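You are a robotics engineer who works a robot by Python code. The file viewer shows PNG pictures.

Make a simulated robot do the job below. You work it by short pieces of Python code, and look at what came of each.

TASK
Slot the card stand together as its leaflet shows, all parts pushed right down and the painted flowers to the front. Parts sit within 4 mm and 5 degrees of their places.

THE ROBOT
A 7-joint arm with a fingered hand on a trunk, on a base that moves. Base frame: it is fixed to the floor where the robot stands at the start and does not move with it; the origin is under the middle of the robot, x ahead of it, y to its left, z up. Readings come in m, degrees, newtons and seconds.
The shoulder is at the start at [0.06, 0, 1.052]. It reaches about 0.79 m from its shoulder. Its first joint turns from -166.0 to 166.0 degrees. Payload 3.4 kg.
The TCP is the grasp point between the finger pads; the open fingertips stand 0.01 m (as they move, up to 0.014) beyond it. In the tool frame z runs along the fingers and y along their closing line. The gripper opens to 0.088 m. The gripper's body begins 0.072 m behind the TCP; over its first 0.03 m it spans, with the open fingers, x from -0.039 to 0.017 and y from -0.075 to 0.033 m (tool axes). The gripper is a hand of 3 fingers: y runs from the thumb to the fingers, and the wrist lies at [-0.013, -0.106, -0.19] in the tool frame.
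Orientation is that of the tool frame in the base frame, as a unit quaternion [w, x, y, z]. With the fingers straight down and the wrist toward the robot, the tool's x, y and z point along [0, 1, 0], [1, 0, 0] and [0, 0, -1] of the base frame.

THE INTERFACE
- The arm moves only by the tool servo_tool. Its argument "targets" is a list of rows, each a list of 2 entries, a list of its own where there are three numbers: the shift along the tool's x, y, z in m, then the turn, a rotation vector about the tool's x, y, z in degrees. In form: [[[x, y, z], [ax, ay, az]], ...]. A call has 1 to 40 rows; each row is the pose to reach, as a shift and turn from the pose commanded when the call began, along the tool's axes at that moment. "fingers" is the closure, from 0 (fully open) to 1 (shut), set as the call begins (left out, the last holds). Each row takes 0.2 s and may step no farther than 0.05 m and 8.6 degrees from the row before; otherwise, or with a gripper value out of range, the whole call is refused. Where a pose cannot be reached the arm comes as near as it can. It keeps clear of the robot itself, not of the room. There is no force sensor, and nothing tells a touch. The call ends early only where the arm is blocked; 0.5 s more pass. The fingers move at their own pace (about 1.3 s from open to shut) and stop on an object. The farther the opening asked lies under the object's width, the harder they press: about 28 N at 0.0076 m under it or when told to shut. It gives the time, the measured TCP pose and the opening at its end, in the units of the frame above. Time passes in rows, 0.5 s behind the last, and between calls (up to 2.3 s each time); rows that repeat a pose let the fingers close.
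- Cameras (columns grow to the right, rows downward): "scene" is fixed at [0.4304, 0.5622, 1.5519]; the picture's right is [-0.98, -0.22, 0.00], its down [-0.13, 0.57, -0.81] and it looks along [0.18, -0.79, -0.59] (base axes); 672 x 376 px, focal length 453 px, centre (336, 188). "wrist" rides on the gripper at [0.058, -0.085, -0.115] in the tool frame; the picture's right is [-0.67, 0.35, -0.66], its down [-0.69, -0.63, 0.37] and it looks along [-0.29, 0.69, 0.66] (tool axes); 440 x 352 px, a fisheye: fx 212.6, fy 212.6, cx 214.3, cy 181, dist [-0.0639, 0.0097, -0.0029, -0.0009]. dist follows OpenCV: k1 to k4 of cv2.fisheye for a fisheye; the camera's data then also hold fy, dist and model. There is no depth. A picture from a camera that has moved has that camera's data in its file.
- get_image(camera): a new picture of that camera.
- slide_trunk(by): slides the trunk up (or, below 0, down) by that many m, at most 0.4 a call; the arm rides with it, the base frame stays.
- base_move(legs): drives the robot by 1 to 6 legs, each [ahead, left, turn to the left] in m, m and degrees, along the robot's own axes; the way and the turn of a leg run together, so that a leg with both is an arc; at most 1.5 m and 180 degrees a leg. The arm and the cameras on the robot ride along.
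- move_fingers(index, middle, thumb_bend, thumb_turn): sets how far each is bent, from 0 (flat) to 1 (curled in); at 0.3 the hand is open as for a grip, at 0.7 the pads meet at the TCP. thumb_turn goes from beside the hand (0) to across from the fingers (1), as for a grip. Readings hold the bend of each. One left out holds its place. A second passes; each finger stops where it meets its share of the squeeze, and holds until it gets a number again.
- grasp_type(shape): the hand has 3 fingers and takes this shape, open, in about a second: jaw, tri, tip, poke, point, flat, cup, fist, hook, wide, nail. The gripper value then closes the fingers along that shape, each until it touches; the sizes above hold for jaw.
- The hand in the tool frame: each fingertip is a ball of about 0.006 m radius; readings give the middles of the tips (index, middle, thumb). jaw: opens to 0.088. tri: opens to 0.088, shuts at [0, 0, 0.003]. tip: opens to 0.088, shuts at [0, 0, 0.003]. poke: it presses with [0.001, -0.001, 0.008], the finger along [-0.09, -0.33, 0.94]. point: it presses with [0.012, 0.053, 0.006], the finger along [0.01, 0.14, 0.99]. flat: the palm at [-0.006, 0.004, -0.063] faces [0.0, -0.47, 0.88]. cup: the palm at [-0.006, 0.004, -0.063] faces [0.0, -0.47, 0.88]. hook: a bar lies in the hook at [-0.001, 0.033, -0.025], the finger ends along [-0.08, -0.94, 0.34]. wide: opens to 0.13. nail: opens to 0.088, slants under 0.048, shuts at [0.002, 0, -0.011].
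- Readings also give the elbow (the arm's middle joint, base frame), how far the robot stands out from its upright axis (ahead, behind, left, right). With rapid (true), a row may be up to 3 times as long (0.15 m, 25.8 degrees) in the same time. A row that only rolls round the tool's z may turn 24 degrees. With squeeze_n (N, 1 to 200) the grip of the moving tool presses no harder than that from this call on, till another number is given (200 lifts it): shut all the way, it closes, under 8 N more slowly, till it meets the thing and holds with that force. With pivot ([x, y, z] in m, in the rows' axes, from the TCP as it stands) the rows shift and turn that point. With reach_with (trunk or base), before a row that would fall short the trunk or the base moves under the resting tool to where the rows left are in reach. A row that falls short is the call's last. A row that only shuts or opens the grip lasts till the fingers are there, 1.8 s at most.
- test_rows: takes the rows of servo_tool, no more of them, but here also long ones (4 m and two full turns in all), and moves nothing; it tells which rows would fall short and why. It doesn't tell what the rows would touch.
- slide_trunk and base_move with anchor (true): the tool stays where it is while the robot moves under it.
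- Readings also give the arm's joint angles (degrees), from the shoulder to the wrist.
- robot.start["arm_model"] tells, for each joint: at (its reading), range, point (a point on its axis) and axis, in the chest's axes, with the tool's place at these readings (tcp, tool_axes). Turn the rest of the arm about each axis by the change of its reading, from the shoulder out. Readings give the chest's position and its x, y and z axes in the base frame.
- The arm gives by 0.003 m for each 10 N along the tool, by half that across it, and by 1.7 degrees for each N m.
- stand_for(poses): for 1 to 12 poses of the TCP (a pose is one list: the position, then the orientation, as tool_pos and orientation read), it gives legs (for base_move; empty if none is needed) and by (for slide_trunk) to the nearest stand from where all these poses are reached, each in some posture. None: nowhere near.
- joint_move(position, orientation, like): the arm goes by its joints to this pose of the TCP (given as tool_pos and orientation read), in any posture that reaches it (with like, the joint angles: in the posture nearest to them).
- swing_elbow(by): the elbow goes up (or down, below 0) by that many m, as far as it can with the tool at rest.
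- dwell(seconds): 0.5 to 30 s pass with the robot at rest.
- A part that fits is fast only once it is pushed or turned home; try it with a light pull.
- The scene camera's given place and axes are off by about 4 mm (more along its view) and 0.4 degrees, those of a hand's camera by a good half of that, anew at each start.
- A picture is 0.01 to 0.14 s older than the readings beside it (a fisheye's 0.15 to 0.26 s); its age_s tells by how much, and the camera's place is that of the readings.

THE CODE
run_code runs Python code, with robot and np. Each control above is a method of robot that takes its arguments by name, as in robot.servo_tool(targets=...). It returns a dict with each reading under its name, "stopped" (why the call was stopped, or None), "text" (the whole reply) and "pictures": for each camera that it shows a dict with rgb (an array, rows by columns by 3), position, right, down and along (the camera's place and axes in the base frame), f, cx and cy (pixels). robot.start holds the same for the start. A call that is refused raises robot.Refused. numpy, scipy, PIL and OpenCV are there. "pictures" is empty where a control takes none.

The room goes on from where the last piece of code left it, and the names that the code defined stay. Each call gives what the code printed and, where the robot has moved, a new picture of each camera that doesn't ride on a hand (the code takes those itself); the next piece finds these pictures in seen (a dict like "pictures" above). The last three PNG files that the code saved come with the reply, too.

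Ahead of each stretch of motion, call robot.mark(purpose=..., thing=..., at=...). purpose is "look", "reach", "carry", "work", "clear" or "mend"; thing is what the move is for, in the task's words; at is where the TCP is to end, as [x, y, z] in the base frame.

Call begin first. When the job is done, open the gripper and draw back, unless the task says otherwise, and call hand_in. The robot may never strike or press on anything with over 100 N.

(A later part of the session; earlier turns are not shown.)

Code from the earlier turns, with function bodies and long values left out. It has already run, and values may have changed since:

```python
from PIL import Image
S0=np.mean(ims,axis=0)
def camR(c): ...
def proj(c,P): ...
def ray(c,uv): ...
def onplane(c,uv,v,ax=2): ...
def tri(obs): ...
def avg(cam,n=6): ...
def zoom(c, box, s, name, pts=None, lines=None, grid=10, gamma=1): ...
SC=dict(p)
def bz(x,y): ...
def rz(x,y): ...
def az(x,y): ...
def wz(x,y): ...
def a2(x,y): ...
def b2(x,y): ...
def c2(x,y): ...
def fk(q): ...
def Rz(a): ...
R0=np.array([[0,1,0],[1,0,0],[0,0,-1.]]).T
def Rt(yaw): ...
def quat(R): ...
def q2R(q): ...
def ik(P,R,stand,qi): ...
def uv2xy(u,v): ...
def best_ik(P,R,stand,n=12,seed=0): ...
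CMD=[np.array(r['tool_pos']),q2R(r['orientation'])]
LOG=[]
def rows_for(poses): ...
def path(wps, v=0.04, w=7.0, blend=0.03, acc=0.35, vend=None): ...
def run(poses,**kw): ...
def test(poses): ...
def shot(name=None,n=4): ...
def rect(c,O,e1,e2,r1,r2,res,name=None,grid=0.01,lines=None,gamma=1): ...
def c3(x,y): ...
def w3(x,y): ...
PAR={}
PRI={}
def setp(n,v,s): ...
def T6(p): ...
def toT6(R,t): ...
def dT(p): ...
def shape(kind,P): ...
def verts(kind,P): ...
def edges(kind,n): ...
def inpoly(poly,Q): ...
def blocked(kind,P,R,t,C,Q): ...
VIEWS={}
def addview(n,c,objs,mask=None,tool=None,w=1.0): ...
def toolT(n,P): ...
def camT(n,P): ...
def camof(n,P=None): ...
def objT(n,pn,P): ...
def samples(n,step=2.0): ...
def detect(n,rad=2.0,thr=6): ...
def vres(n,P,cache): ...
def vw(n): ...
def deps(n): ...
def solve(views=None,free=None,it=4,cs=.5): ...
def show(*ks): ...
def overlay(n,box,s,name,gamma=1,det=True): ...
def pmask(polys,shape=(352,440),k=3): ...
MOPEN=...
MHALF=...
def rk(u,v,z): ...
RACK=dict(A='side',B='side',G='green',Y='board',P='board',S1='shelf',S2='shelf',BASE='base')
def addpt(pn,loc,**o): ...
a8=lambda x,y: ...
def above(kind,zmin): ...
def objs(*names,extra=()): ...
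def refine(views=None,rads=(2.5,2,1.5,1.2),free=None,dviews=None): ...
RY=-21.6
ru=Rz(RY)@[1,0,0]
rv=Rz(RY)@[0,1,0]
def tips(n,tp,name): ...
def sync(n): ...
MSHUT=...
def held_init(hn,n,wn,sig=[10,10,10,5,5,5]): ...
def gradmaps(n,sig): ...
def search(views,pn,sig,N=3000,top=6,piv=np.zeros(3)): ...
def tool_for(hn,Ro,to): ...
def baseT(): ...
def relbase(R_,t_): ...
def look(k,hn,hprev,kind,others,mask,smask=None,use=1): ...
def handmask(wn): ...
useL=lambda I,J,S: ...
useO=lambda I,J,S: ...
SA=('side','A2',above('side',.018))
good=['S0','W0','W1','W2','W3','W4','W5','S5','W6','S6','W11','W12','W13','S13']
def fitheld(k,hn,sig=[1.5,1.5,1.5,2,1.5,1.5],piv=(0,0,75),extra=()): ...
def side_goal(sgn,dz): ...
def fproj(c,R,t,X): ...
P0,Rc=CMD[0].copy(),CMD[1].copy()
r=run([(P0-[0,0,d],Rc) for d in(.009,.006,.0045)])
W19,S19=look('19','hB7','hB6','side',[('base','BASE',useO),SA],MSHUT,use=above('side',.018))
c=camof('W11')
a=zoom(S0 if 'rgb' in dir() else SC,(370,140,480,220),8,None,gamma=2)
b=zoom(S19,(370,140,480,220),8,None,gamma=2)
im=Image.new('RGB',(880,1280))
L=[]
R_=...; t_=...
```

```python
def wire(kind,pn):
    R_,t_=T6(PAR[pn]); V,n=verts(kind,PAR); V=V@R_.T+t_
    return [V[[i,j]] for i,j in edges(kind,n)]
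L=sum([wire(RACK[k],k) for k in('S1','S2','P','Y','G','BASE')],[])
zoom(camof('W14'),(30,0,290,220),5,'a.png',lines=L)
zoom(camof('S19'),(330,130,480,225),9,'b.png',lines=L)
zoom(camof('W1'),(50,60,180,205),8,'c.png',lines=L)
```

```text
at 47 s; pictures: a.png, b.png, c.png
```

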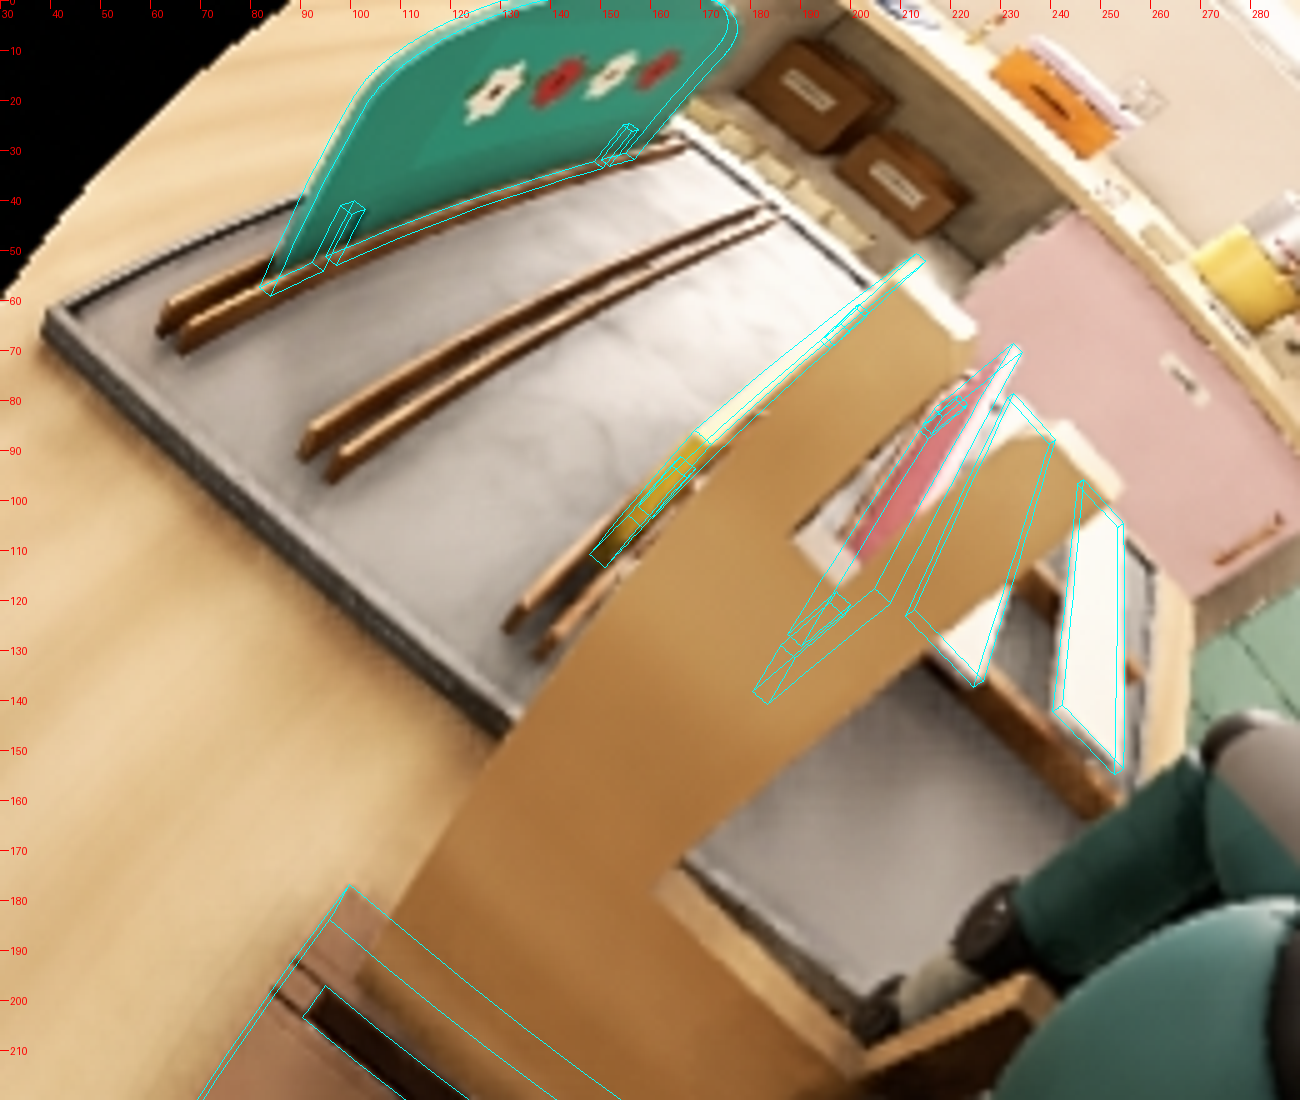

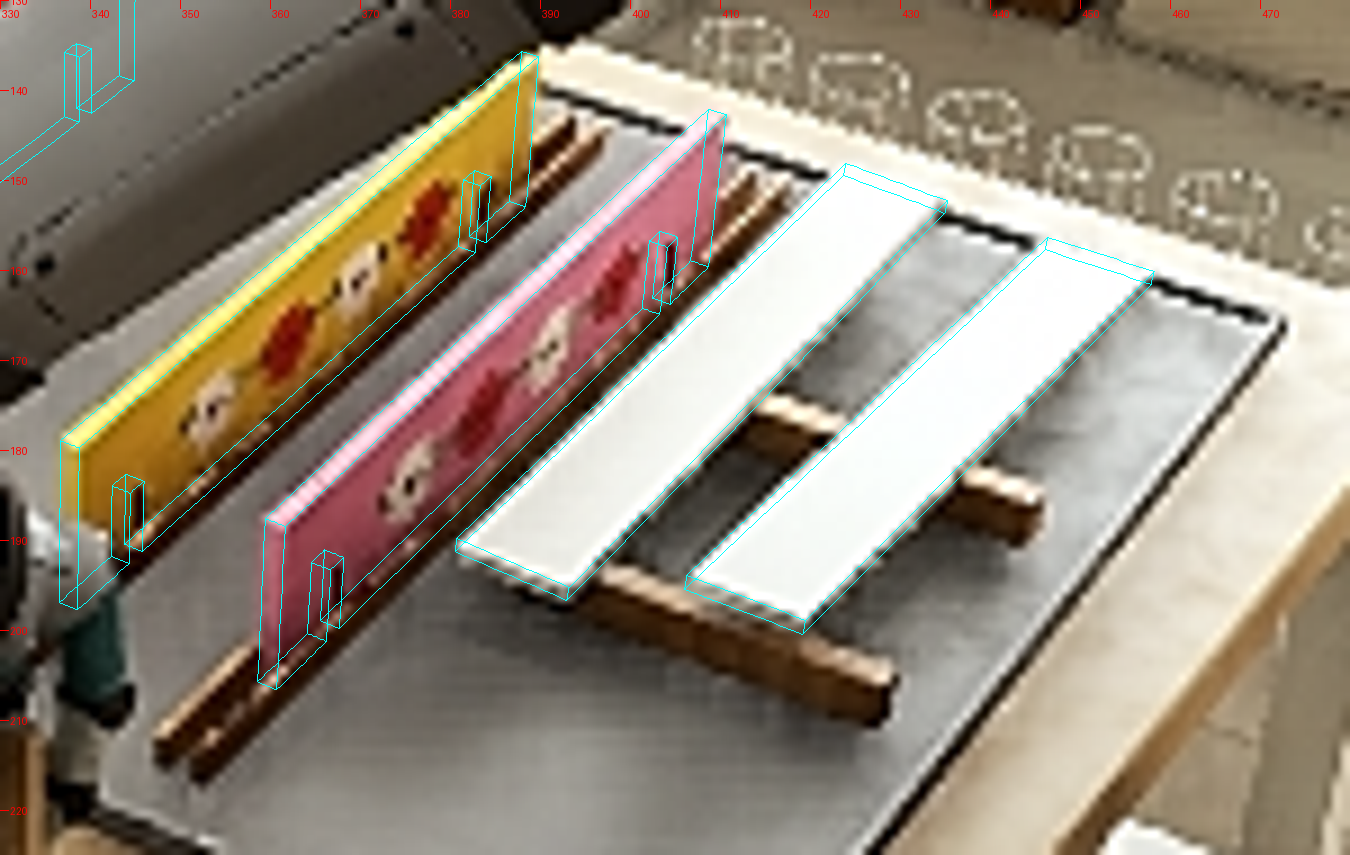

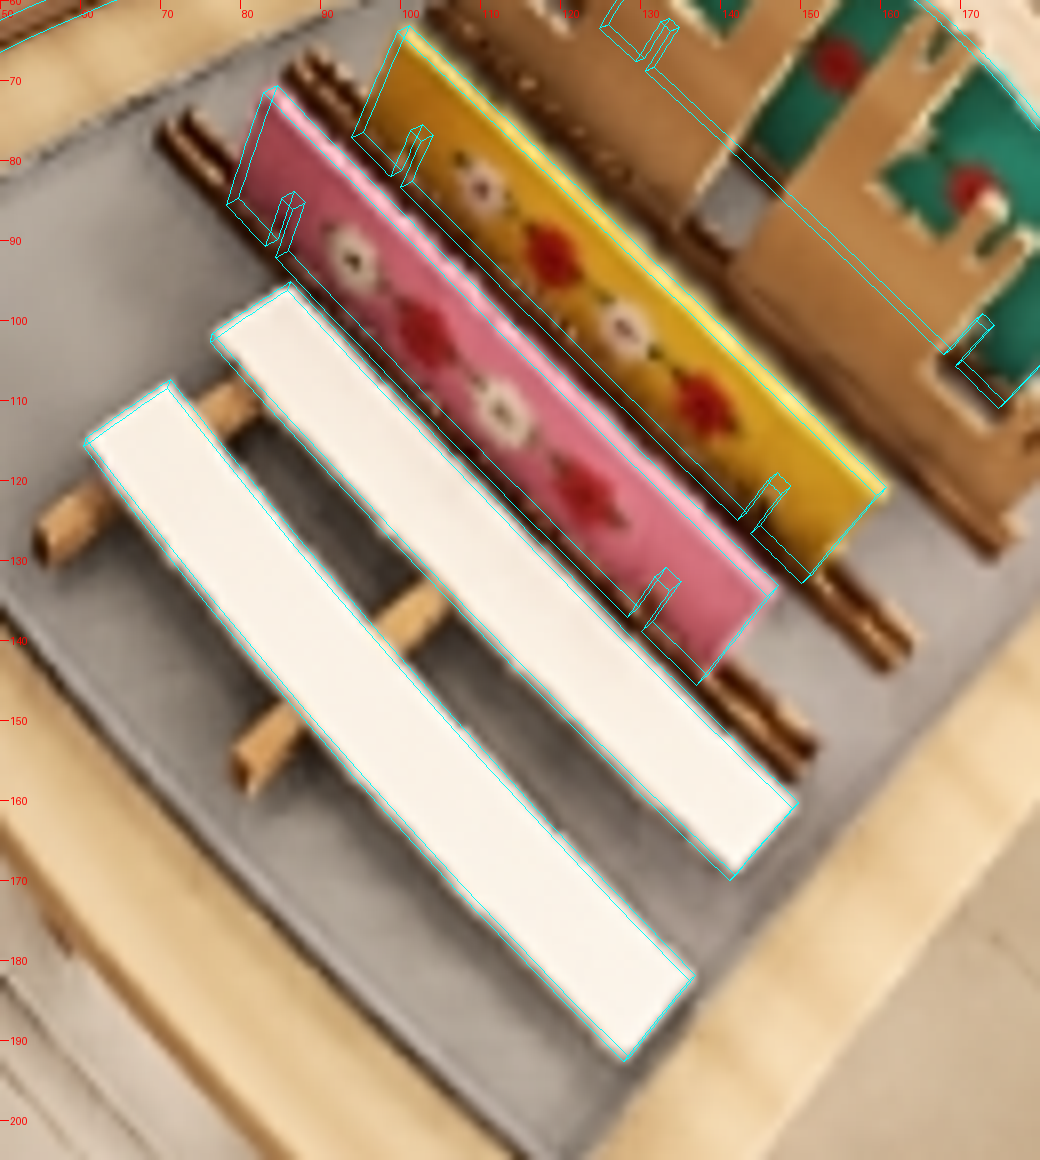

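```python
NS=[1.,1.,1.,.25,.25,.25]
for k in PRI:
    if k.startswith('n_'): PRI[k][1][:]=NS
_addview0=addview
def addview(n,c,objs,mask=None,tool=None,w=1.0):
    _addview0(n,c,objs,mask,tool,w)
    if 'n_'+n in PRI: PRI['n_'+n][1][:]=NS
def look(k,hn,hprev,kind,others,mask,smask=None,use=1,wextra=()):
    W=shot(); S=avg('scene',4)
    if hn!=hprev: setp(hn,PAR[hprev],[10,10,10,5,5,5])
    ob=list(others)+[(kind,hn,use)]
    addview('W'+k,W,ob+list(wextra),mask)
    addview('S'+k,S,ob,handmask('W'+k) if smask is None else smask,tool='W'+k)
    return W,S
setp('B2',toT6(*objT('W19','hB7',PAR)),[3,3,3,2,2,2]); SB=('side','B2',above('side',.018))
def shelf_grip(pn,dx,dy,dz,roll0=True):
    p_=PAR[pn].copy(); p_[5]=0; R_,t_=T6(p_)
    G=R_@Rz(-90); return t_+G@[dy,dx,dz], G@R0
g1,Rg1=shelf_grip('S1',-0.004,0,0.0)
print(g1,Rz(-RY)@g1)
P0,Rc=CMD[0].copy(),CMD[1].copy()
ps=[(P0-[0,0,0.001],Rc)]
up=P0+[0,0,0.085]
ps2=path([(up,Rc),(g1+0.06*rv+0.01*ru+[0,0,0.11],Rt(RY-12)),(g1+[0,0,0.04],Rg1)],v=0.045,w=8,blend=0.03)
test(ps+ps2+path([(g1,Rg1)])[-1:])
```

```text
[ 0.384  -0.4455  0.8883] [ 0.521  -0.2729  0.8883]
every row is in reach
fingertips at the last pose, as now bent (base frame): [[0.389, -0.44, 0.886], [0.384, -0.454, 0.886], [0.376, -0.441, 0.886]]
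at 47 s; pictures: scene
```

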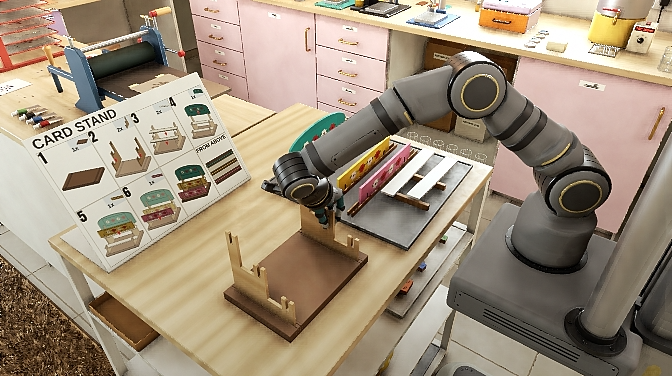

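```python
robot.mark(purpose='clear',thing='second side panel',at=[float(x) for x in up])
r=run(ps,fingers=0.42)
robot.mark(purpose='reach',thing='first shelf',at=[float(x) for x in g1])
r=run(ps2,squeeze_n=16); print(r['fingertips'],r['bend'])
W20=shot('w.png'); S20=avg('scene',4)
M42=MHALF|MOPEN|pmask([[(500,790),(520,750),(640,720),(680,800),(600,850),(510,830)],[(620,550),(660,500),(720,520),(720,610),(660,620)]])
setp('S2b',PAR['S2']*[1,1,1,1,0,0],[3,3,3,2,2,.1]); PRI['S1'][1][5]=.1; PRI['S1'][0][5]=0; PRI['S2'][1][5]=.1; PRI['S2'][0][5]=0
PRI['shelf'][0][2]=6; PRI['shelf'][1][2]=.5
RACK['S2b']='shelf'
addview('W20',W20,objs('S1','S2b','P','Y','G'),M42)
addview('S20',S20,objs('S1','S2b','P','Y','G')+[('base','BASE',useO),SA,SB],handmask('W20'),tool='W20')
refine(['W20','S20'],rads=(3,2,1.2),free=['n_W20','S2b','B2'])
for n,ex in(('W13',('G','Y','S1','S2b')),): VIEWS[n]['objs']+=objs(*ex)
good+=['W20','S20']; refine(good,rads=(1.5,1.2))
show('mount','n_W20','S1','S2','S2b','shelf','P','BASE'); print(relbase(*T6(PAR['A2'])),relbase(*T6(PAR['B2'])))
overlay('W20',(0,40,330,352),4,'a.png'); tips('W20',r['fingertips'],'b.png')
```

```text
t 48.9 n 1 pos [0.5967, -0.1417, 0.939] err mm [0.  0.9 0.3] deg [-0.05 -0.15  0.41] open 0.0501 stopped None q [-31.1, 42.7, 11.7, 81.9, -36.7, 85.5, 144.2] chest z 1.1007
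t 53.5 n 16 pos [0.3824, -0.4454, 0.9282] err mm [-1.6  0.1 -0.1] deg [ 0.11 -0.34  0.39] open 0.0504 stopped None q [-64.0, -40.6, -102.7, 133.1, -31.0, 15.7, -22.4] chest z 1.1007
[[0.0054, 0.0311, 0.0032], [-0.0092, 0.0306, 0.0026], [0.0001, -0.0326, 0.0032]] [0.47, 0.47, 0.47, 1.0]
{'W20': (767, 0.16), 'S20': (903, 0.1)}
{'S0': (978, 0.09), 'W0': (604, 0.19), 'W1': (775, 0.23), 'W2': (1235, 0.09), 'W3': (634, 0.13), 'W4': (631, 0.16), 'W5': (522, 0.13), 'S5': (533, 0.06), 'W6': (402, 0.14), 'S6': (436, 0.06), 'W11': (554, 0.12), 'W12': (666, 0.14), 'W13': (798, 0.16), 'S13': (812, 0.09), 'W20': (767, 0.11), 'S20': (903, 0.09)}
mount [-0.61  1.43  0.05  0.07  0.03 -0.26] +- [0.49 0.52 1.33 0.1  0.08 0.1 ]
n_W20 [-0.5   0.26  0.45  0.11  0.11  0.04] +- [0.47 0.51 0.5  0.11 0.11 0.1 ]
S1 [ 385.63 -441.7   888.36   68.09   -4.91   -0.  ] +- [0.61 0.61 1.37 0.1  0.13 0.1 ]
S2 [ 449.69 -455.6   889.65   68.41   -0.96   -0.01] +- [0.61 0.62 1.4  0.13 0.22 0.1 ]
S2b [ 450.19 -455.82  888.8    68.54   -0.15   -0.02] +- [0.71 0.65 1.41 0.25 0.29 0.1 ]
shelf [249.97  35.06   5.45] +- [0.58 0.11 0.14]
P [ 508.65 -419.74  868.5    68.38    0.03   -0.74] +- [0.73 0.6  1.38 0.1  0.07 0.51]
BASE [635.98 -45.44 878.45  66.03  -0.01   0.01] +- [0.53 0.52 1.35 0.09 0.04 0.05]
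[ -0.41 100.22 -14.19  -0.13   0.34   0.04] [ -0.74 -99.61 -13.79  -0.16   0.09   0.17]
at 54 s; pictures: scene, w.png, a.png, b.png
```

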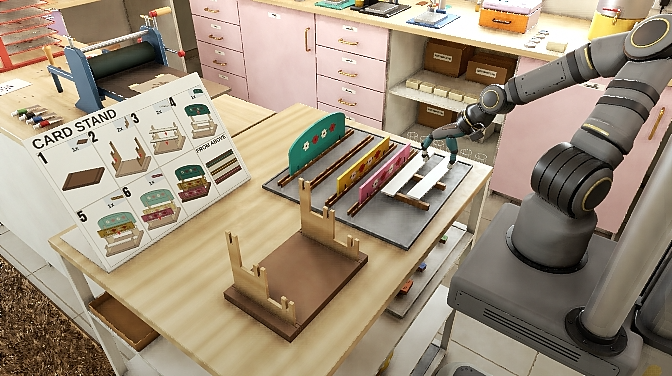

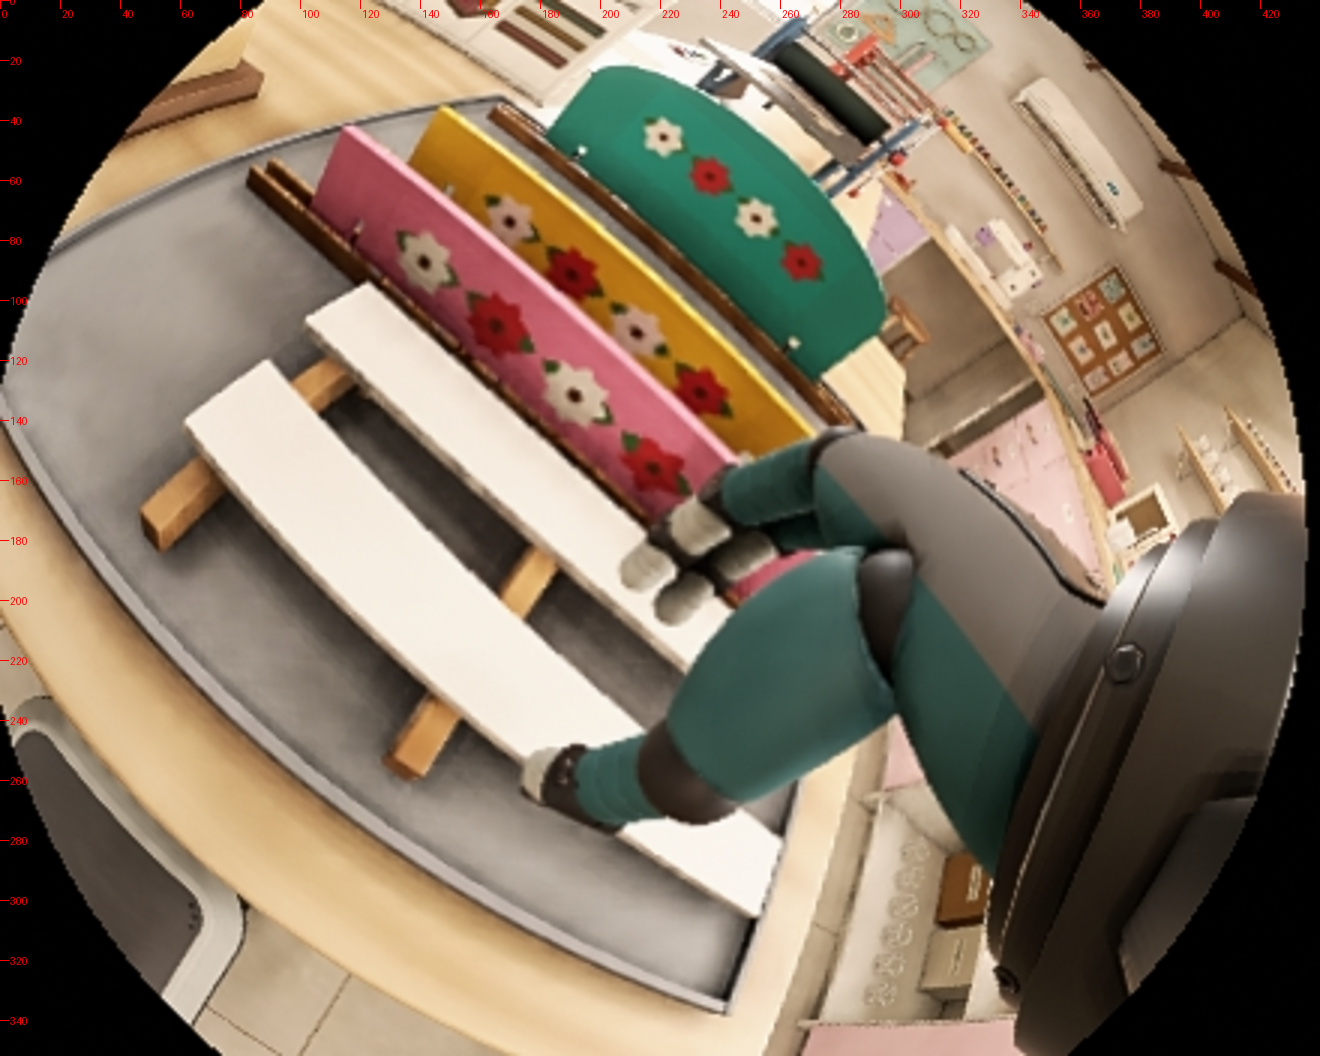

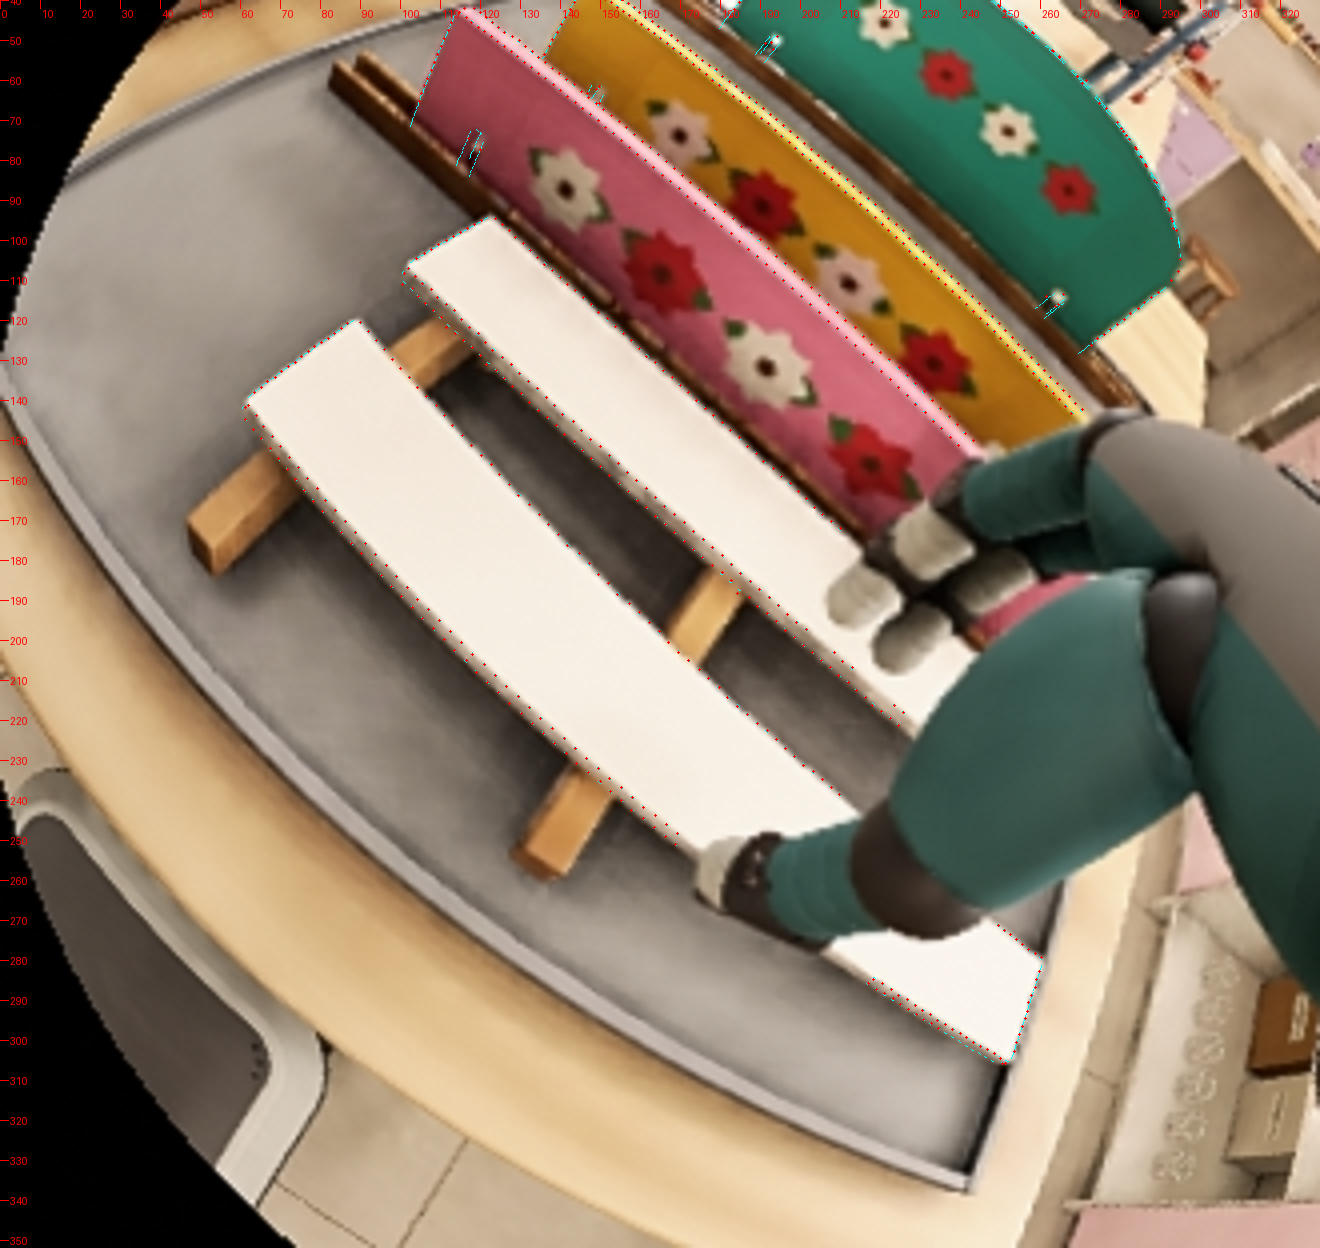

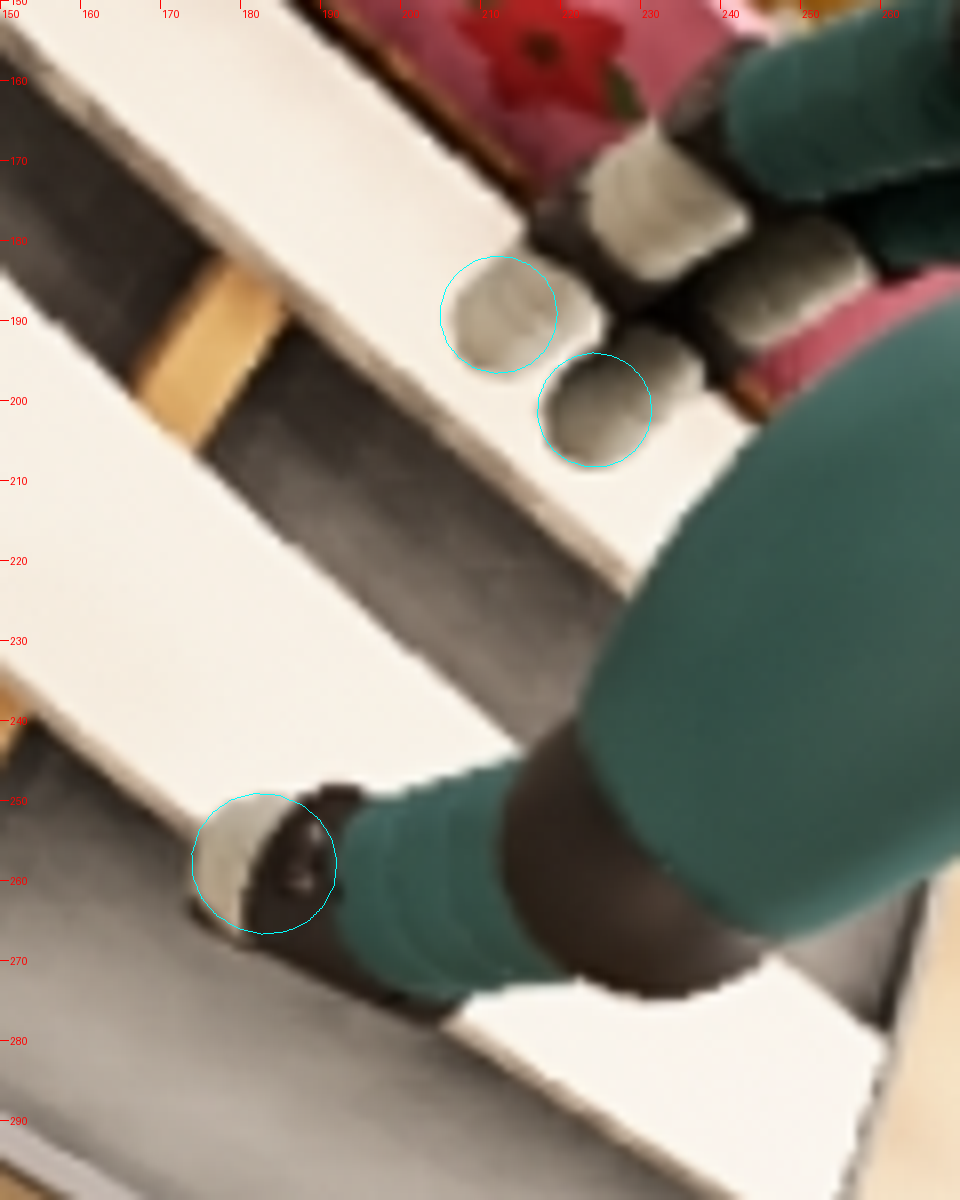

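```python
sync('W20')
g1,Rg1=shelf_grip('S1',-0.004,0,-0.0003)
r=run(path([(g1,Rg1)],v=0.018))
r=robot.move_fingers(index=0.555,middle=0.555,thumb_bend=0.70); print(r['text']); LOG.append((CMD[0].copy(),CMD[1].copy(),r))
W21=shot('w.png')
M35=MHALF|pmask([[(540,740),(560,700),(660,700),(700,620),(620,620),(600,580),(640,545),(720,600),(700,800),(600,800)]])
addview('W21',W21,objs('S2b','P','Y','G',extra=[('shelf','hS0',1)]),M35)
held_init('hS0','W21','S1'); show('hS0')
search(['W21'],'hS0',[1.5,1.5,1.5,1.5,1.5,3],N=1500,top=4)
refine(['W21'],rads=(2,1.5,1.2),free=['hS0','n_W21']); show('hS0','n_W21')
overlay('W21',(40,60,330,352),4,'a.png')
```

```text
sync [-1.  -0.8  0.8] [ 0.16 -0.11  0.4 ]
t 55.0 n 5 pos [0.3849, -0.4436, 0.8871] err mm [ 0.7  1.8 -0.6] deg [-0.08 -0.26 -0.22] open 0.0504 stopped None q [-74.2, -41.6, -115.3, 133.3, -34.0, 7.3, -21.6] chest z 1.1007
time_s: 56.3
tool_pos: [0.3852, -0.4432, 0.8875]
orientation: [-0.022, 0.829, 0.558, 0.037]
opening: 0.0277
shape: fingers
bend: [0.53, 0.53, 0.66, 1.0]
fingertips: [[0.0059, 0.0243, 0.0038], [-0.0105, 0.0246, 0.0036], [0.0, -0.0181, 0.005]]
joint angles: [-74.2, -41.5, -115.3, 133.4, -33.9, 7.3, -21.5]
elbow: [0.0733, -0.325, 1.2895]
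trunk travel left (down, up): [-0.575, 0.015]
robot x, y, heading: [0.1096, -0.1376, -23.4]
stands out: [0.428, 0.271, 0.279, 0.276]
chest position: [0.1113, -0.1371, 1.1007]
chest axes: [[0.9156, -0.4021, 0.0006], [0.4021, 0.9156, -0.0001], [-0.0006, 0.0003, 1.0]]
hS0 [ 0.08  2.33  0.66 90.19  0.12  0.21] +- [0.]
[np.float64(-0.922), np.float64(-0.922), np.float64(-0.922), np.float64(-0.922)]
{'W21': (742, 0.13)}
hS0 [ 3.24  2.17 -0.11 89.48  0.3   0.15] +- [0.22 0.5  0.29 0.17 0.25 0.38]
n_W21 [ 0.65 -0.21  0.59  0.12  0.06  0.08] +- [0.26 0.3  0.23 0.06 0.06 0.07]
at 56 s; pictures: scene, w.png, a.png
```

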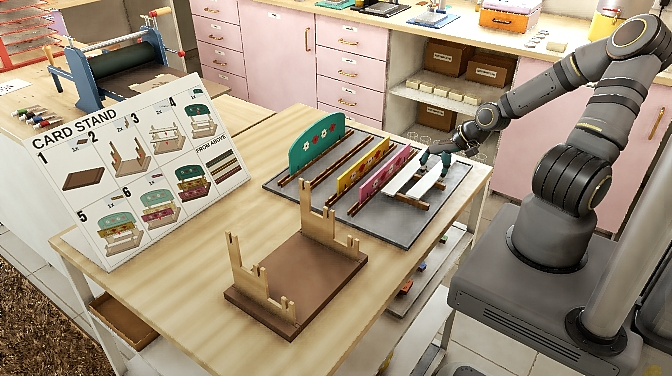

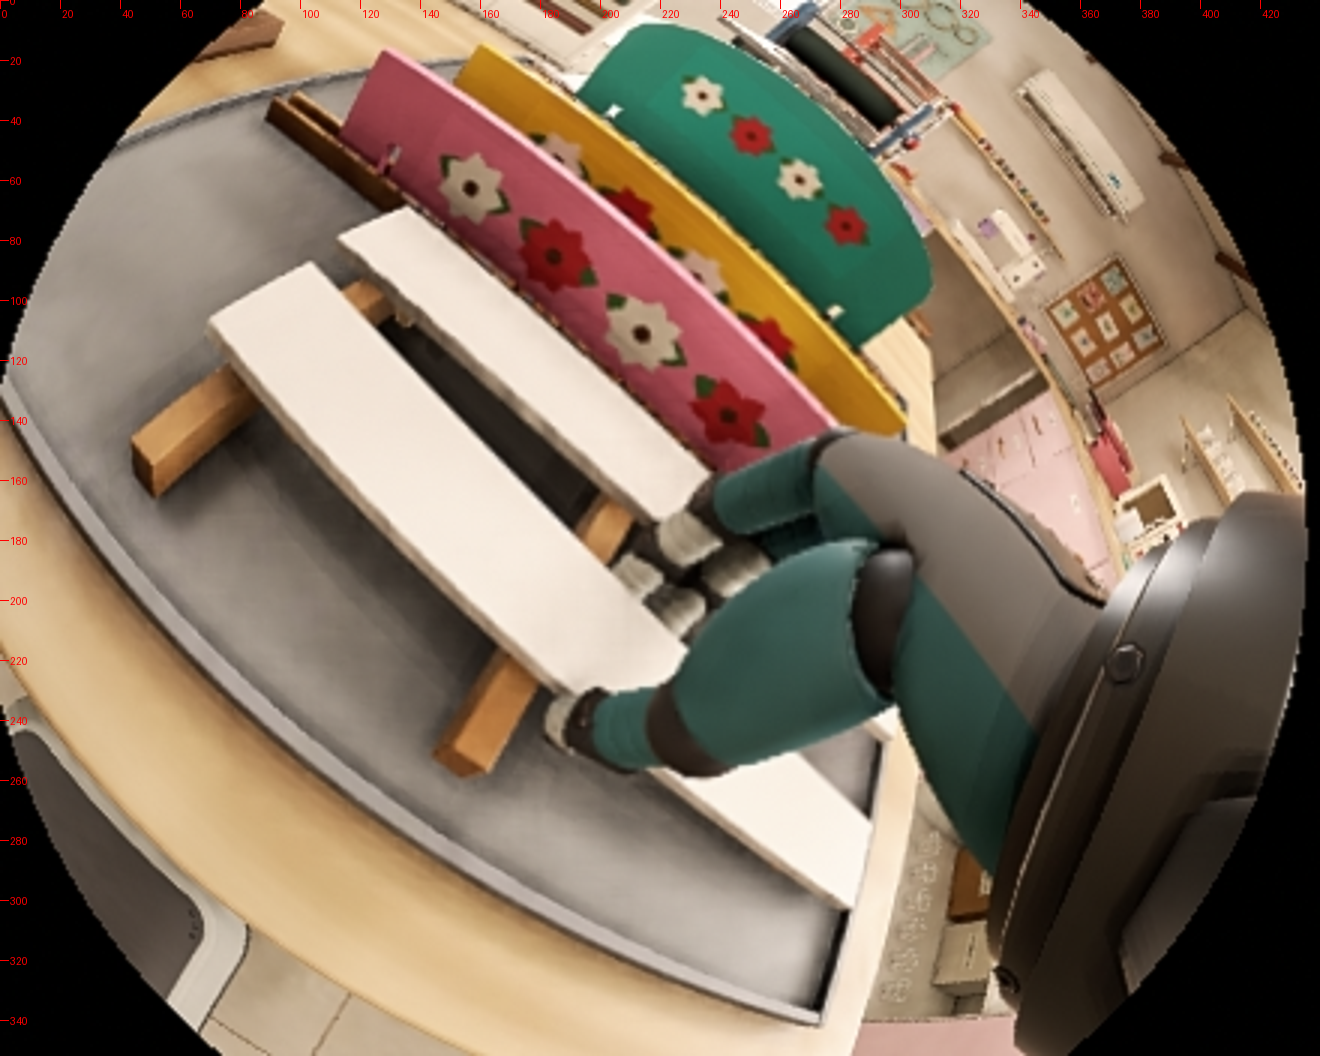

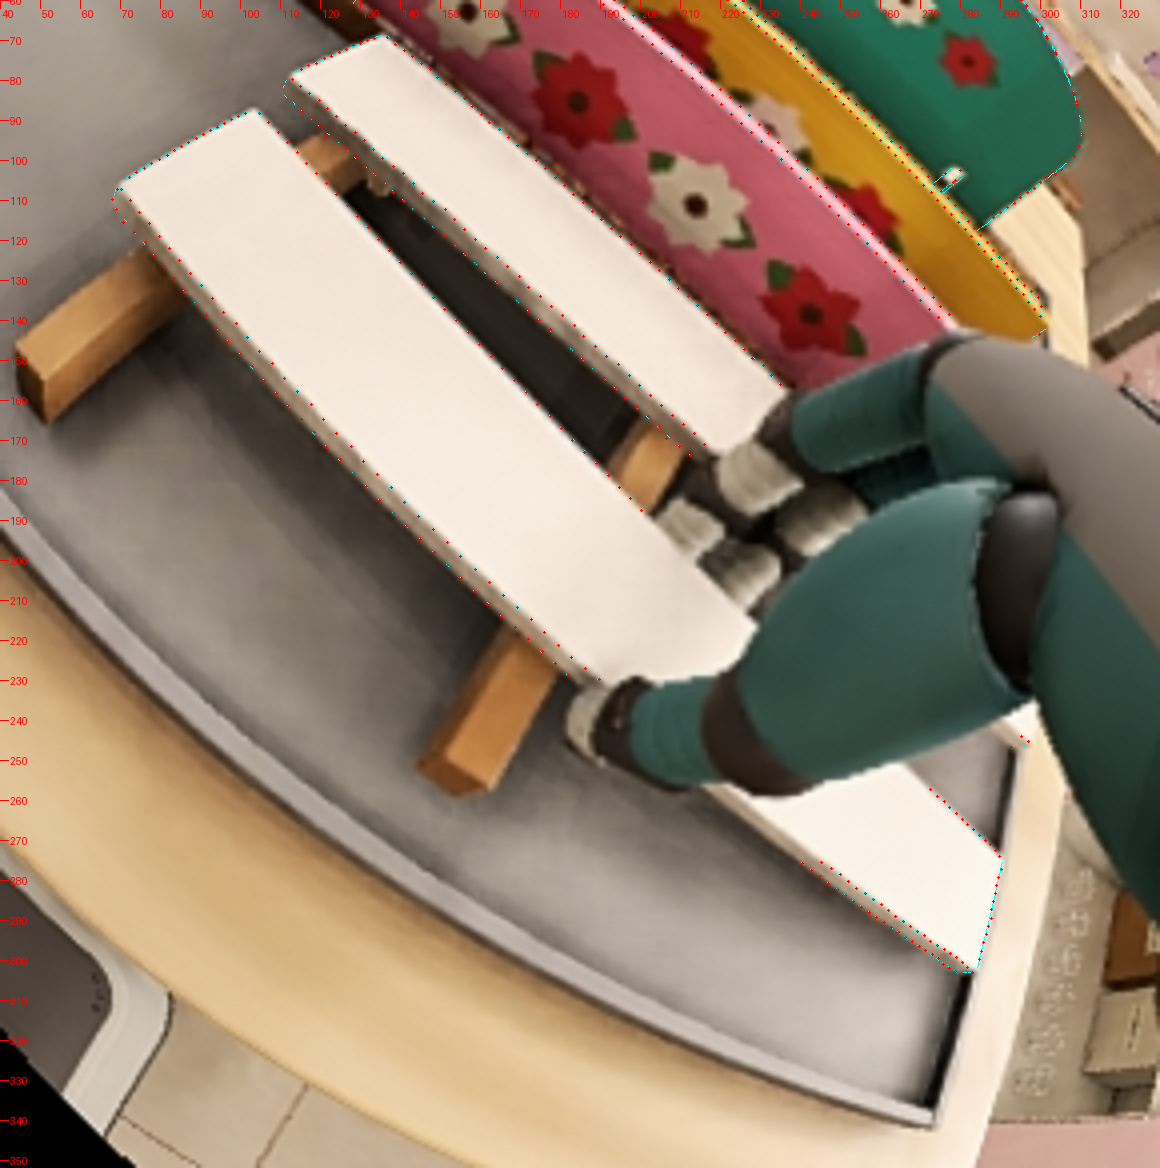

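```python
sync('W21')
bc,bu,bv,by=baseT()
def shelf_goal(u,ztop,v=0.0,dyaw=0.0):
    bc,bu,bv,by=baseT(); return Rz(by+90+dyaw), bc+u*bu+v*bv+[0,0,ztop]
Pt,Rtg=tool_for('hS0',*shelf_goal(-0.036,0.075))
P0=CMD[0].copy()
ps=path([(P0+[0,0,0.03],CMD[1]),(P0+0.05*bv+[0,0,0.10],Rtg),(bc-0.062*bu-0.10*bv+[0,0,0.135],Rtg),(Pt-0.012*bu+[0,0,0.045],Rtg),(Pt,Rtg)],v=0.045,blend=0.03)
t=test(ps+path([tool_for('hS0',*shelf_goal(-0.031,0.03))])[-1:])
```

```text
sync [1.2 1.4 0.4] [ 0.15 -0.16 -0.13]
would fall short: row 6, 7, 8 (row 6: joint 4 at its end (1 is at the shoulder); short by 0.034 m and 0.0 degrees; another posture of the arm reaches the last pose; with reach_with the robot looks for a place from which the rows are in reach)
fingertips at the last pose, as now bent (base frame): [[0.63, -0.038, 0.901], [0.624, -0.053, 0.901], [0.589, -0.026, 0.899]]
at 56 s; pictures: scene
```

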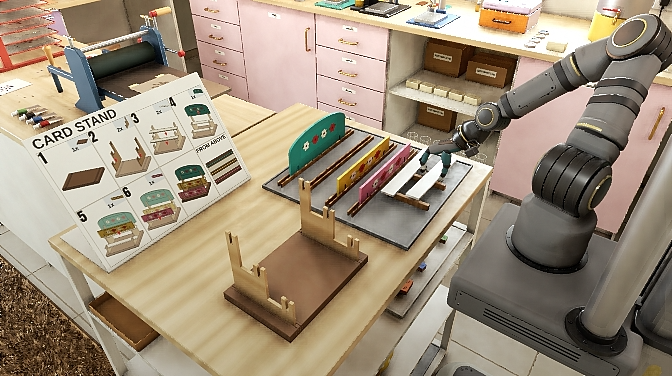

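```python
ps=path([(P0+[0,0,0.035],CMD[1]),(P0+0.03*bv+0.025*bu+[0,0,0.10],Rtg),(bc-0.012*bu-0.30*bv+[0,0,0.14],Rtg),(bc-0.04*bu-0.08*bv+[0,0,0.135],Rtg),(Pt-0.006*bu+[0,0,0.05],Rtg),(Pt,Rtg)],v=0.045,blend=0.025)
t=test(ps+path([tool_for('hS0',*shelf_goal(-0.031,0.03))])[-1:])
if t['text'].startswith('every'):
    robot.mark(purpose='carry',thing='first shelf',at=[float(x) for x in tool_for('hS0',*shelf_goal(-0.031,0.032))[0]])
    r=run(ps); print(r['fingertips'])
    ST=[('base','BASE',useO),SA,SB]
    W22,S22=look('22','hS1','hS0','shelf',ST,M35)
    refine(['W22','S22'],rads=(3,2),free=['n_W22'])
    fitheld('22','hS1',piv=(0,0,0))
    overlay('W22',(0,20,380,352),3,'a.png'); overlay('S22',(210,170,400,350),6,'b.png')
```

```text
every row is in reach
fingertips at the last pose, as now bent (base frame): [[0.63, -0.038, 0.901], [0.624, -0.053, 0.901], [0.589, -0.026, 0.899]]
t 60.9 n 16 pos [0.6011, -0.0308, 0.9499] err mm [ 1.8  0.7 -3.6] deg [-0.5   0.07 -0.12] open 0.0271 stopped None q [-52.0, 20.3, -2.8, 114.3, -56.4, 32.3, 95.0] chest z 1.101
[[0.0052, 0.0239, 0.0047], [-0.0104, 0.0232, 0.0038], [-0.0023, -0.018, 0.0045]]
{'W22': (777, 0.18), 'S22': (519, 0.1)}
[np.float64(-0.871), np.float64(-0.871), np.float64(-0.871), np.float64(-0.871)]
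{'W22': (876, 0.14), 'S22': (517, 0.08)}
hS1 [ 1.7   0.11  0.26 91.96  1.56 -1.04] +- [0.18 0.41 0.27 0.14 0.22 0.38]
n_W22 [ 1.12 -0.14 -0.44  0.07 -0.03 -0.02] +- [0.08 0.07 0.12 0.05 0.06 0.04]
rel [-35.37  -0.76  72.08  92.43   1.62  -1.28] give [ 2.5  0.3 -3.3]
at 61 s; pictures: scene, a.png, b.png
```

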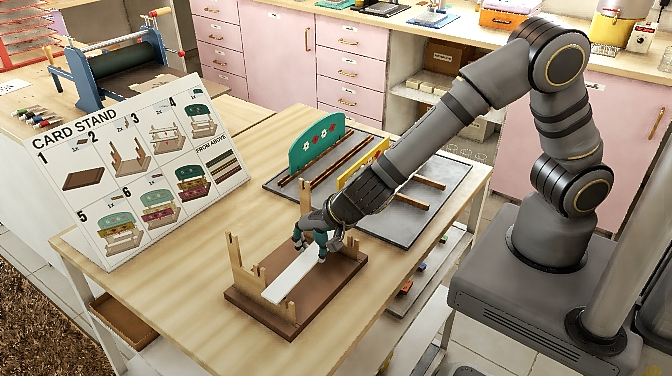

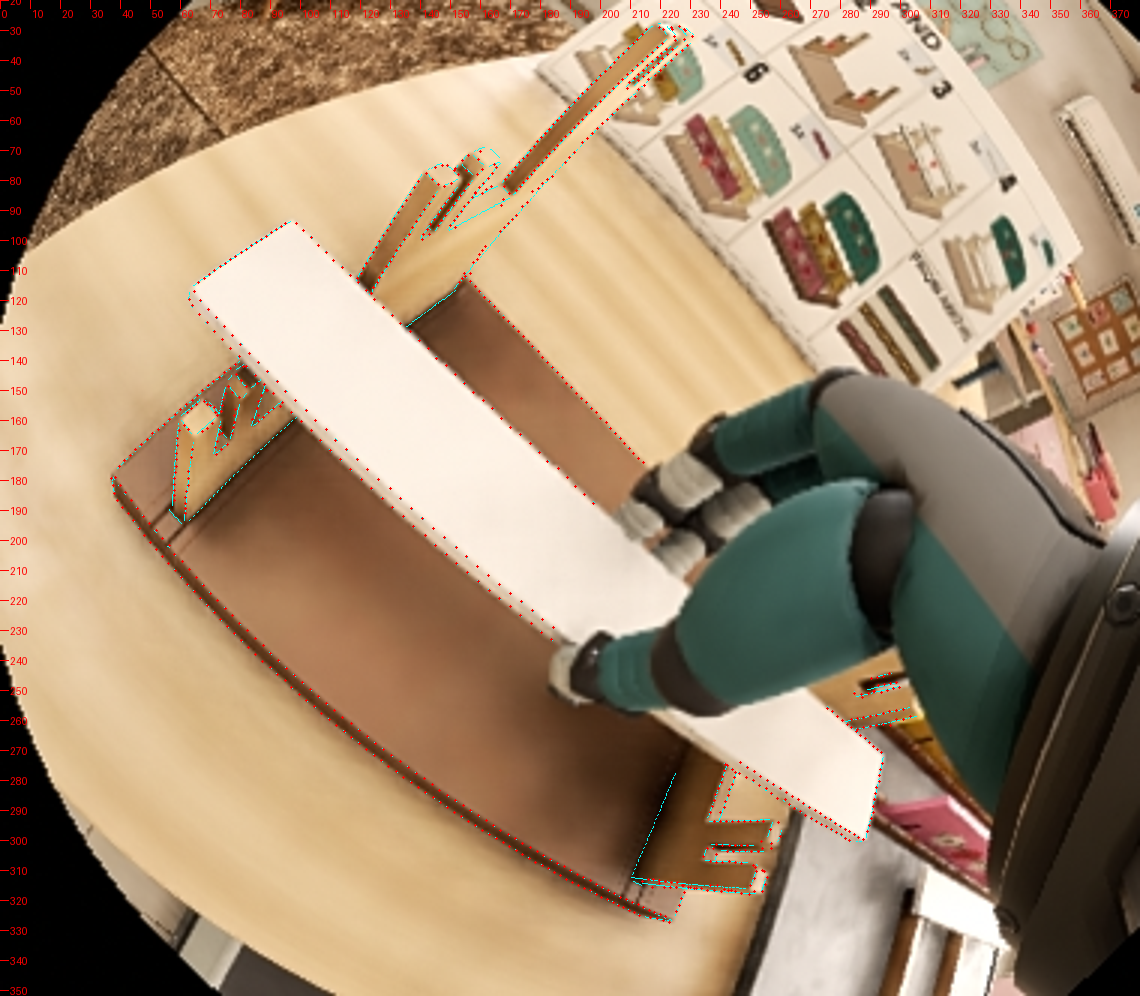

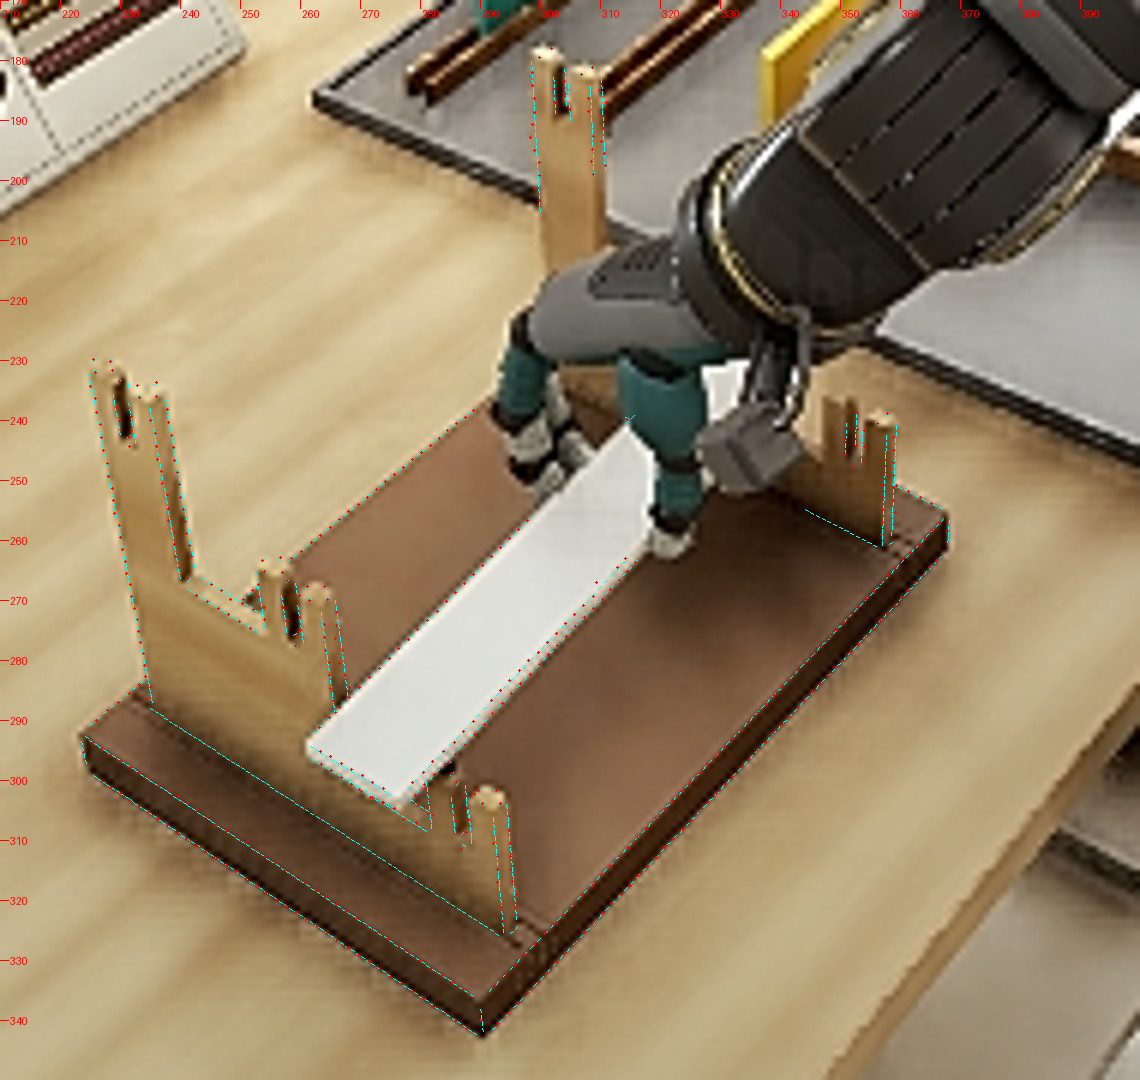

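```python
for k in('A2','B2'):
    PRI[k][0][:]=PAR[k]; PRI[k][0][4]=0; PRI[k][1][4]=.15
good+=['W22','S22','W19','S19x'][:2]; refine(good,rads=(1.5,1.2))
def notch(pn,i):
    R_,t_=T6(PAR[pn]); X=R_@np.array([(-.031,.031)[i],0,(.055,.1)[i]])+t_; return relbase(np.eye(3),X)[:3]
print(relbase(*T6(PAR['A2'])),relbase(*T6(PAR['B2'])),notch('A2',0),notch('B2',0),notch('A2',1),notch('B2',1)); show('side','shelf','hS1'); print(relbase(*objT('W22','hS1',PAR)))
sync('W22')
un=(notch('A2',0)[0]+notch('B2',0)[0])/2000; yn=-np.degrees((notch('A2',0)[0]-notch('B2',0)[0])/200)
r=run(path([tool_for('hS1',*shelf_goal(un-0.0002,0.066,dyaw=yn))],v=0.006,w=2.5)); print(r['fingertips'])
W23,S23=look('23','hS2','hS1','shelf',ST,M35)
refine(['W23','S23'],rads=(3,2),free=['n_W23'])
fitheld('23','hS2',piv=(0,0,0)); print(un,yn)
overlay('W23',(30,60,320,340),4,'a.png')
```

```text
{'S0': (979, 0.09), 'W0': (604, 0.2), 'W1': (775, 0.23), 'W2': (1233, 0.09), 'W3': (635, 0.13), 'W4': (632, 0.17), 'W5': (516, 0.12), 'S5': (533, 0.06), 'W6': (400, 0.12), 'S6': (436, 0.06), 'W11': (550, 0.12), 'W12': (667, 0.14), 'W13': (798, 0.16), 'S13': (811, 0.09), 'W20': (766, 0.11), 'S20': (903, 0.1), 'W22': (873, 0.12), 'S22': (520, 0.09)}
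[ -0.05 100.12 -14.29   0.01   0.05   0.  ] [ -1.12 -99.13 -13.24  -0.02   0.02   0.14] [-31.   100.11  40.74] [-32.09 -99.26  41.77] [ 31.04 100.12  85.68] [ 29.92 -99.38  86.75]
side [62.05 25.98  6.58 69.96 45.13 29.83 24.85  5.87  1.99] +- [0.1  0.06 0.06 0.26 0.1  0.12 0.1  0.04 0.06]
shelf [250.12  35.07   5.41] +- [0.56 0.1  0.12]
hS1 [ 1.86  0.21  0.21 91.99  1.56 -1.05] +- [0.53 0.66 1.32 0.18 0.25 0.45]
[-35.44  -0.75  72.03  92.41   1.73  -1.33]
sync [ 2.2  0.4 -3.2] [-0.47  0.05 -0.06]
t 62.2 n 4 pos [0.6037, -0.0324, 0.944] err mm [-1.4 -0.6 -0.3] deg [0.06 0.07 0.12] open 0.0271 stopped None q [-51.0, 21.9, -2.7, 113.1, -54.3, 31.6, 95.8] chest z 1.101
[[0.0052, 0.0239, 0.0047], [-0.0104, 0.0232, 0.0038], [-0.0023, -0.018, 0.0045]]
{'W23': (912, 0.14), 'S23': (533, 0.1)}
[np.float64(-0.885), np.float64(-0.885), np.float64(-0.885), np.float64(-0.885)]
{'W23': (895, 0.14), 'S23': (527, 0.09)}
hS2 [ 1.9   0.37  0.15 91.93  1.73 -1.22] +- [0.15 0.32 0.23 0.12 0.18 0.36]
n_W23 [-0.    0.18  0.08 -0.31 -0.2   0.21] +- [0.07 0.06 0.1  0.05 0.06 0.04]
rel [-31.98  -0.9   65.56  89.85   0.41  -0.33] give [-0.7 -0.9 -0.4]
-0.031545000000000004 -0.31226199834629964
at 62 s; pictures: scene, a.png
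```

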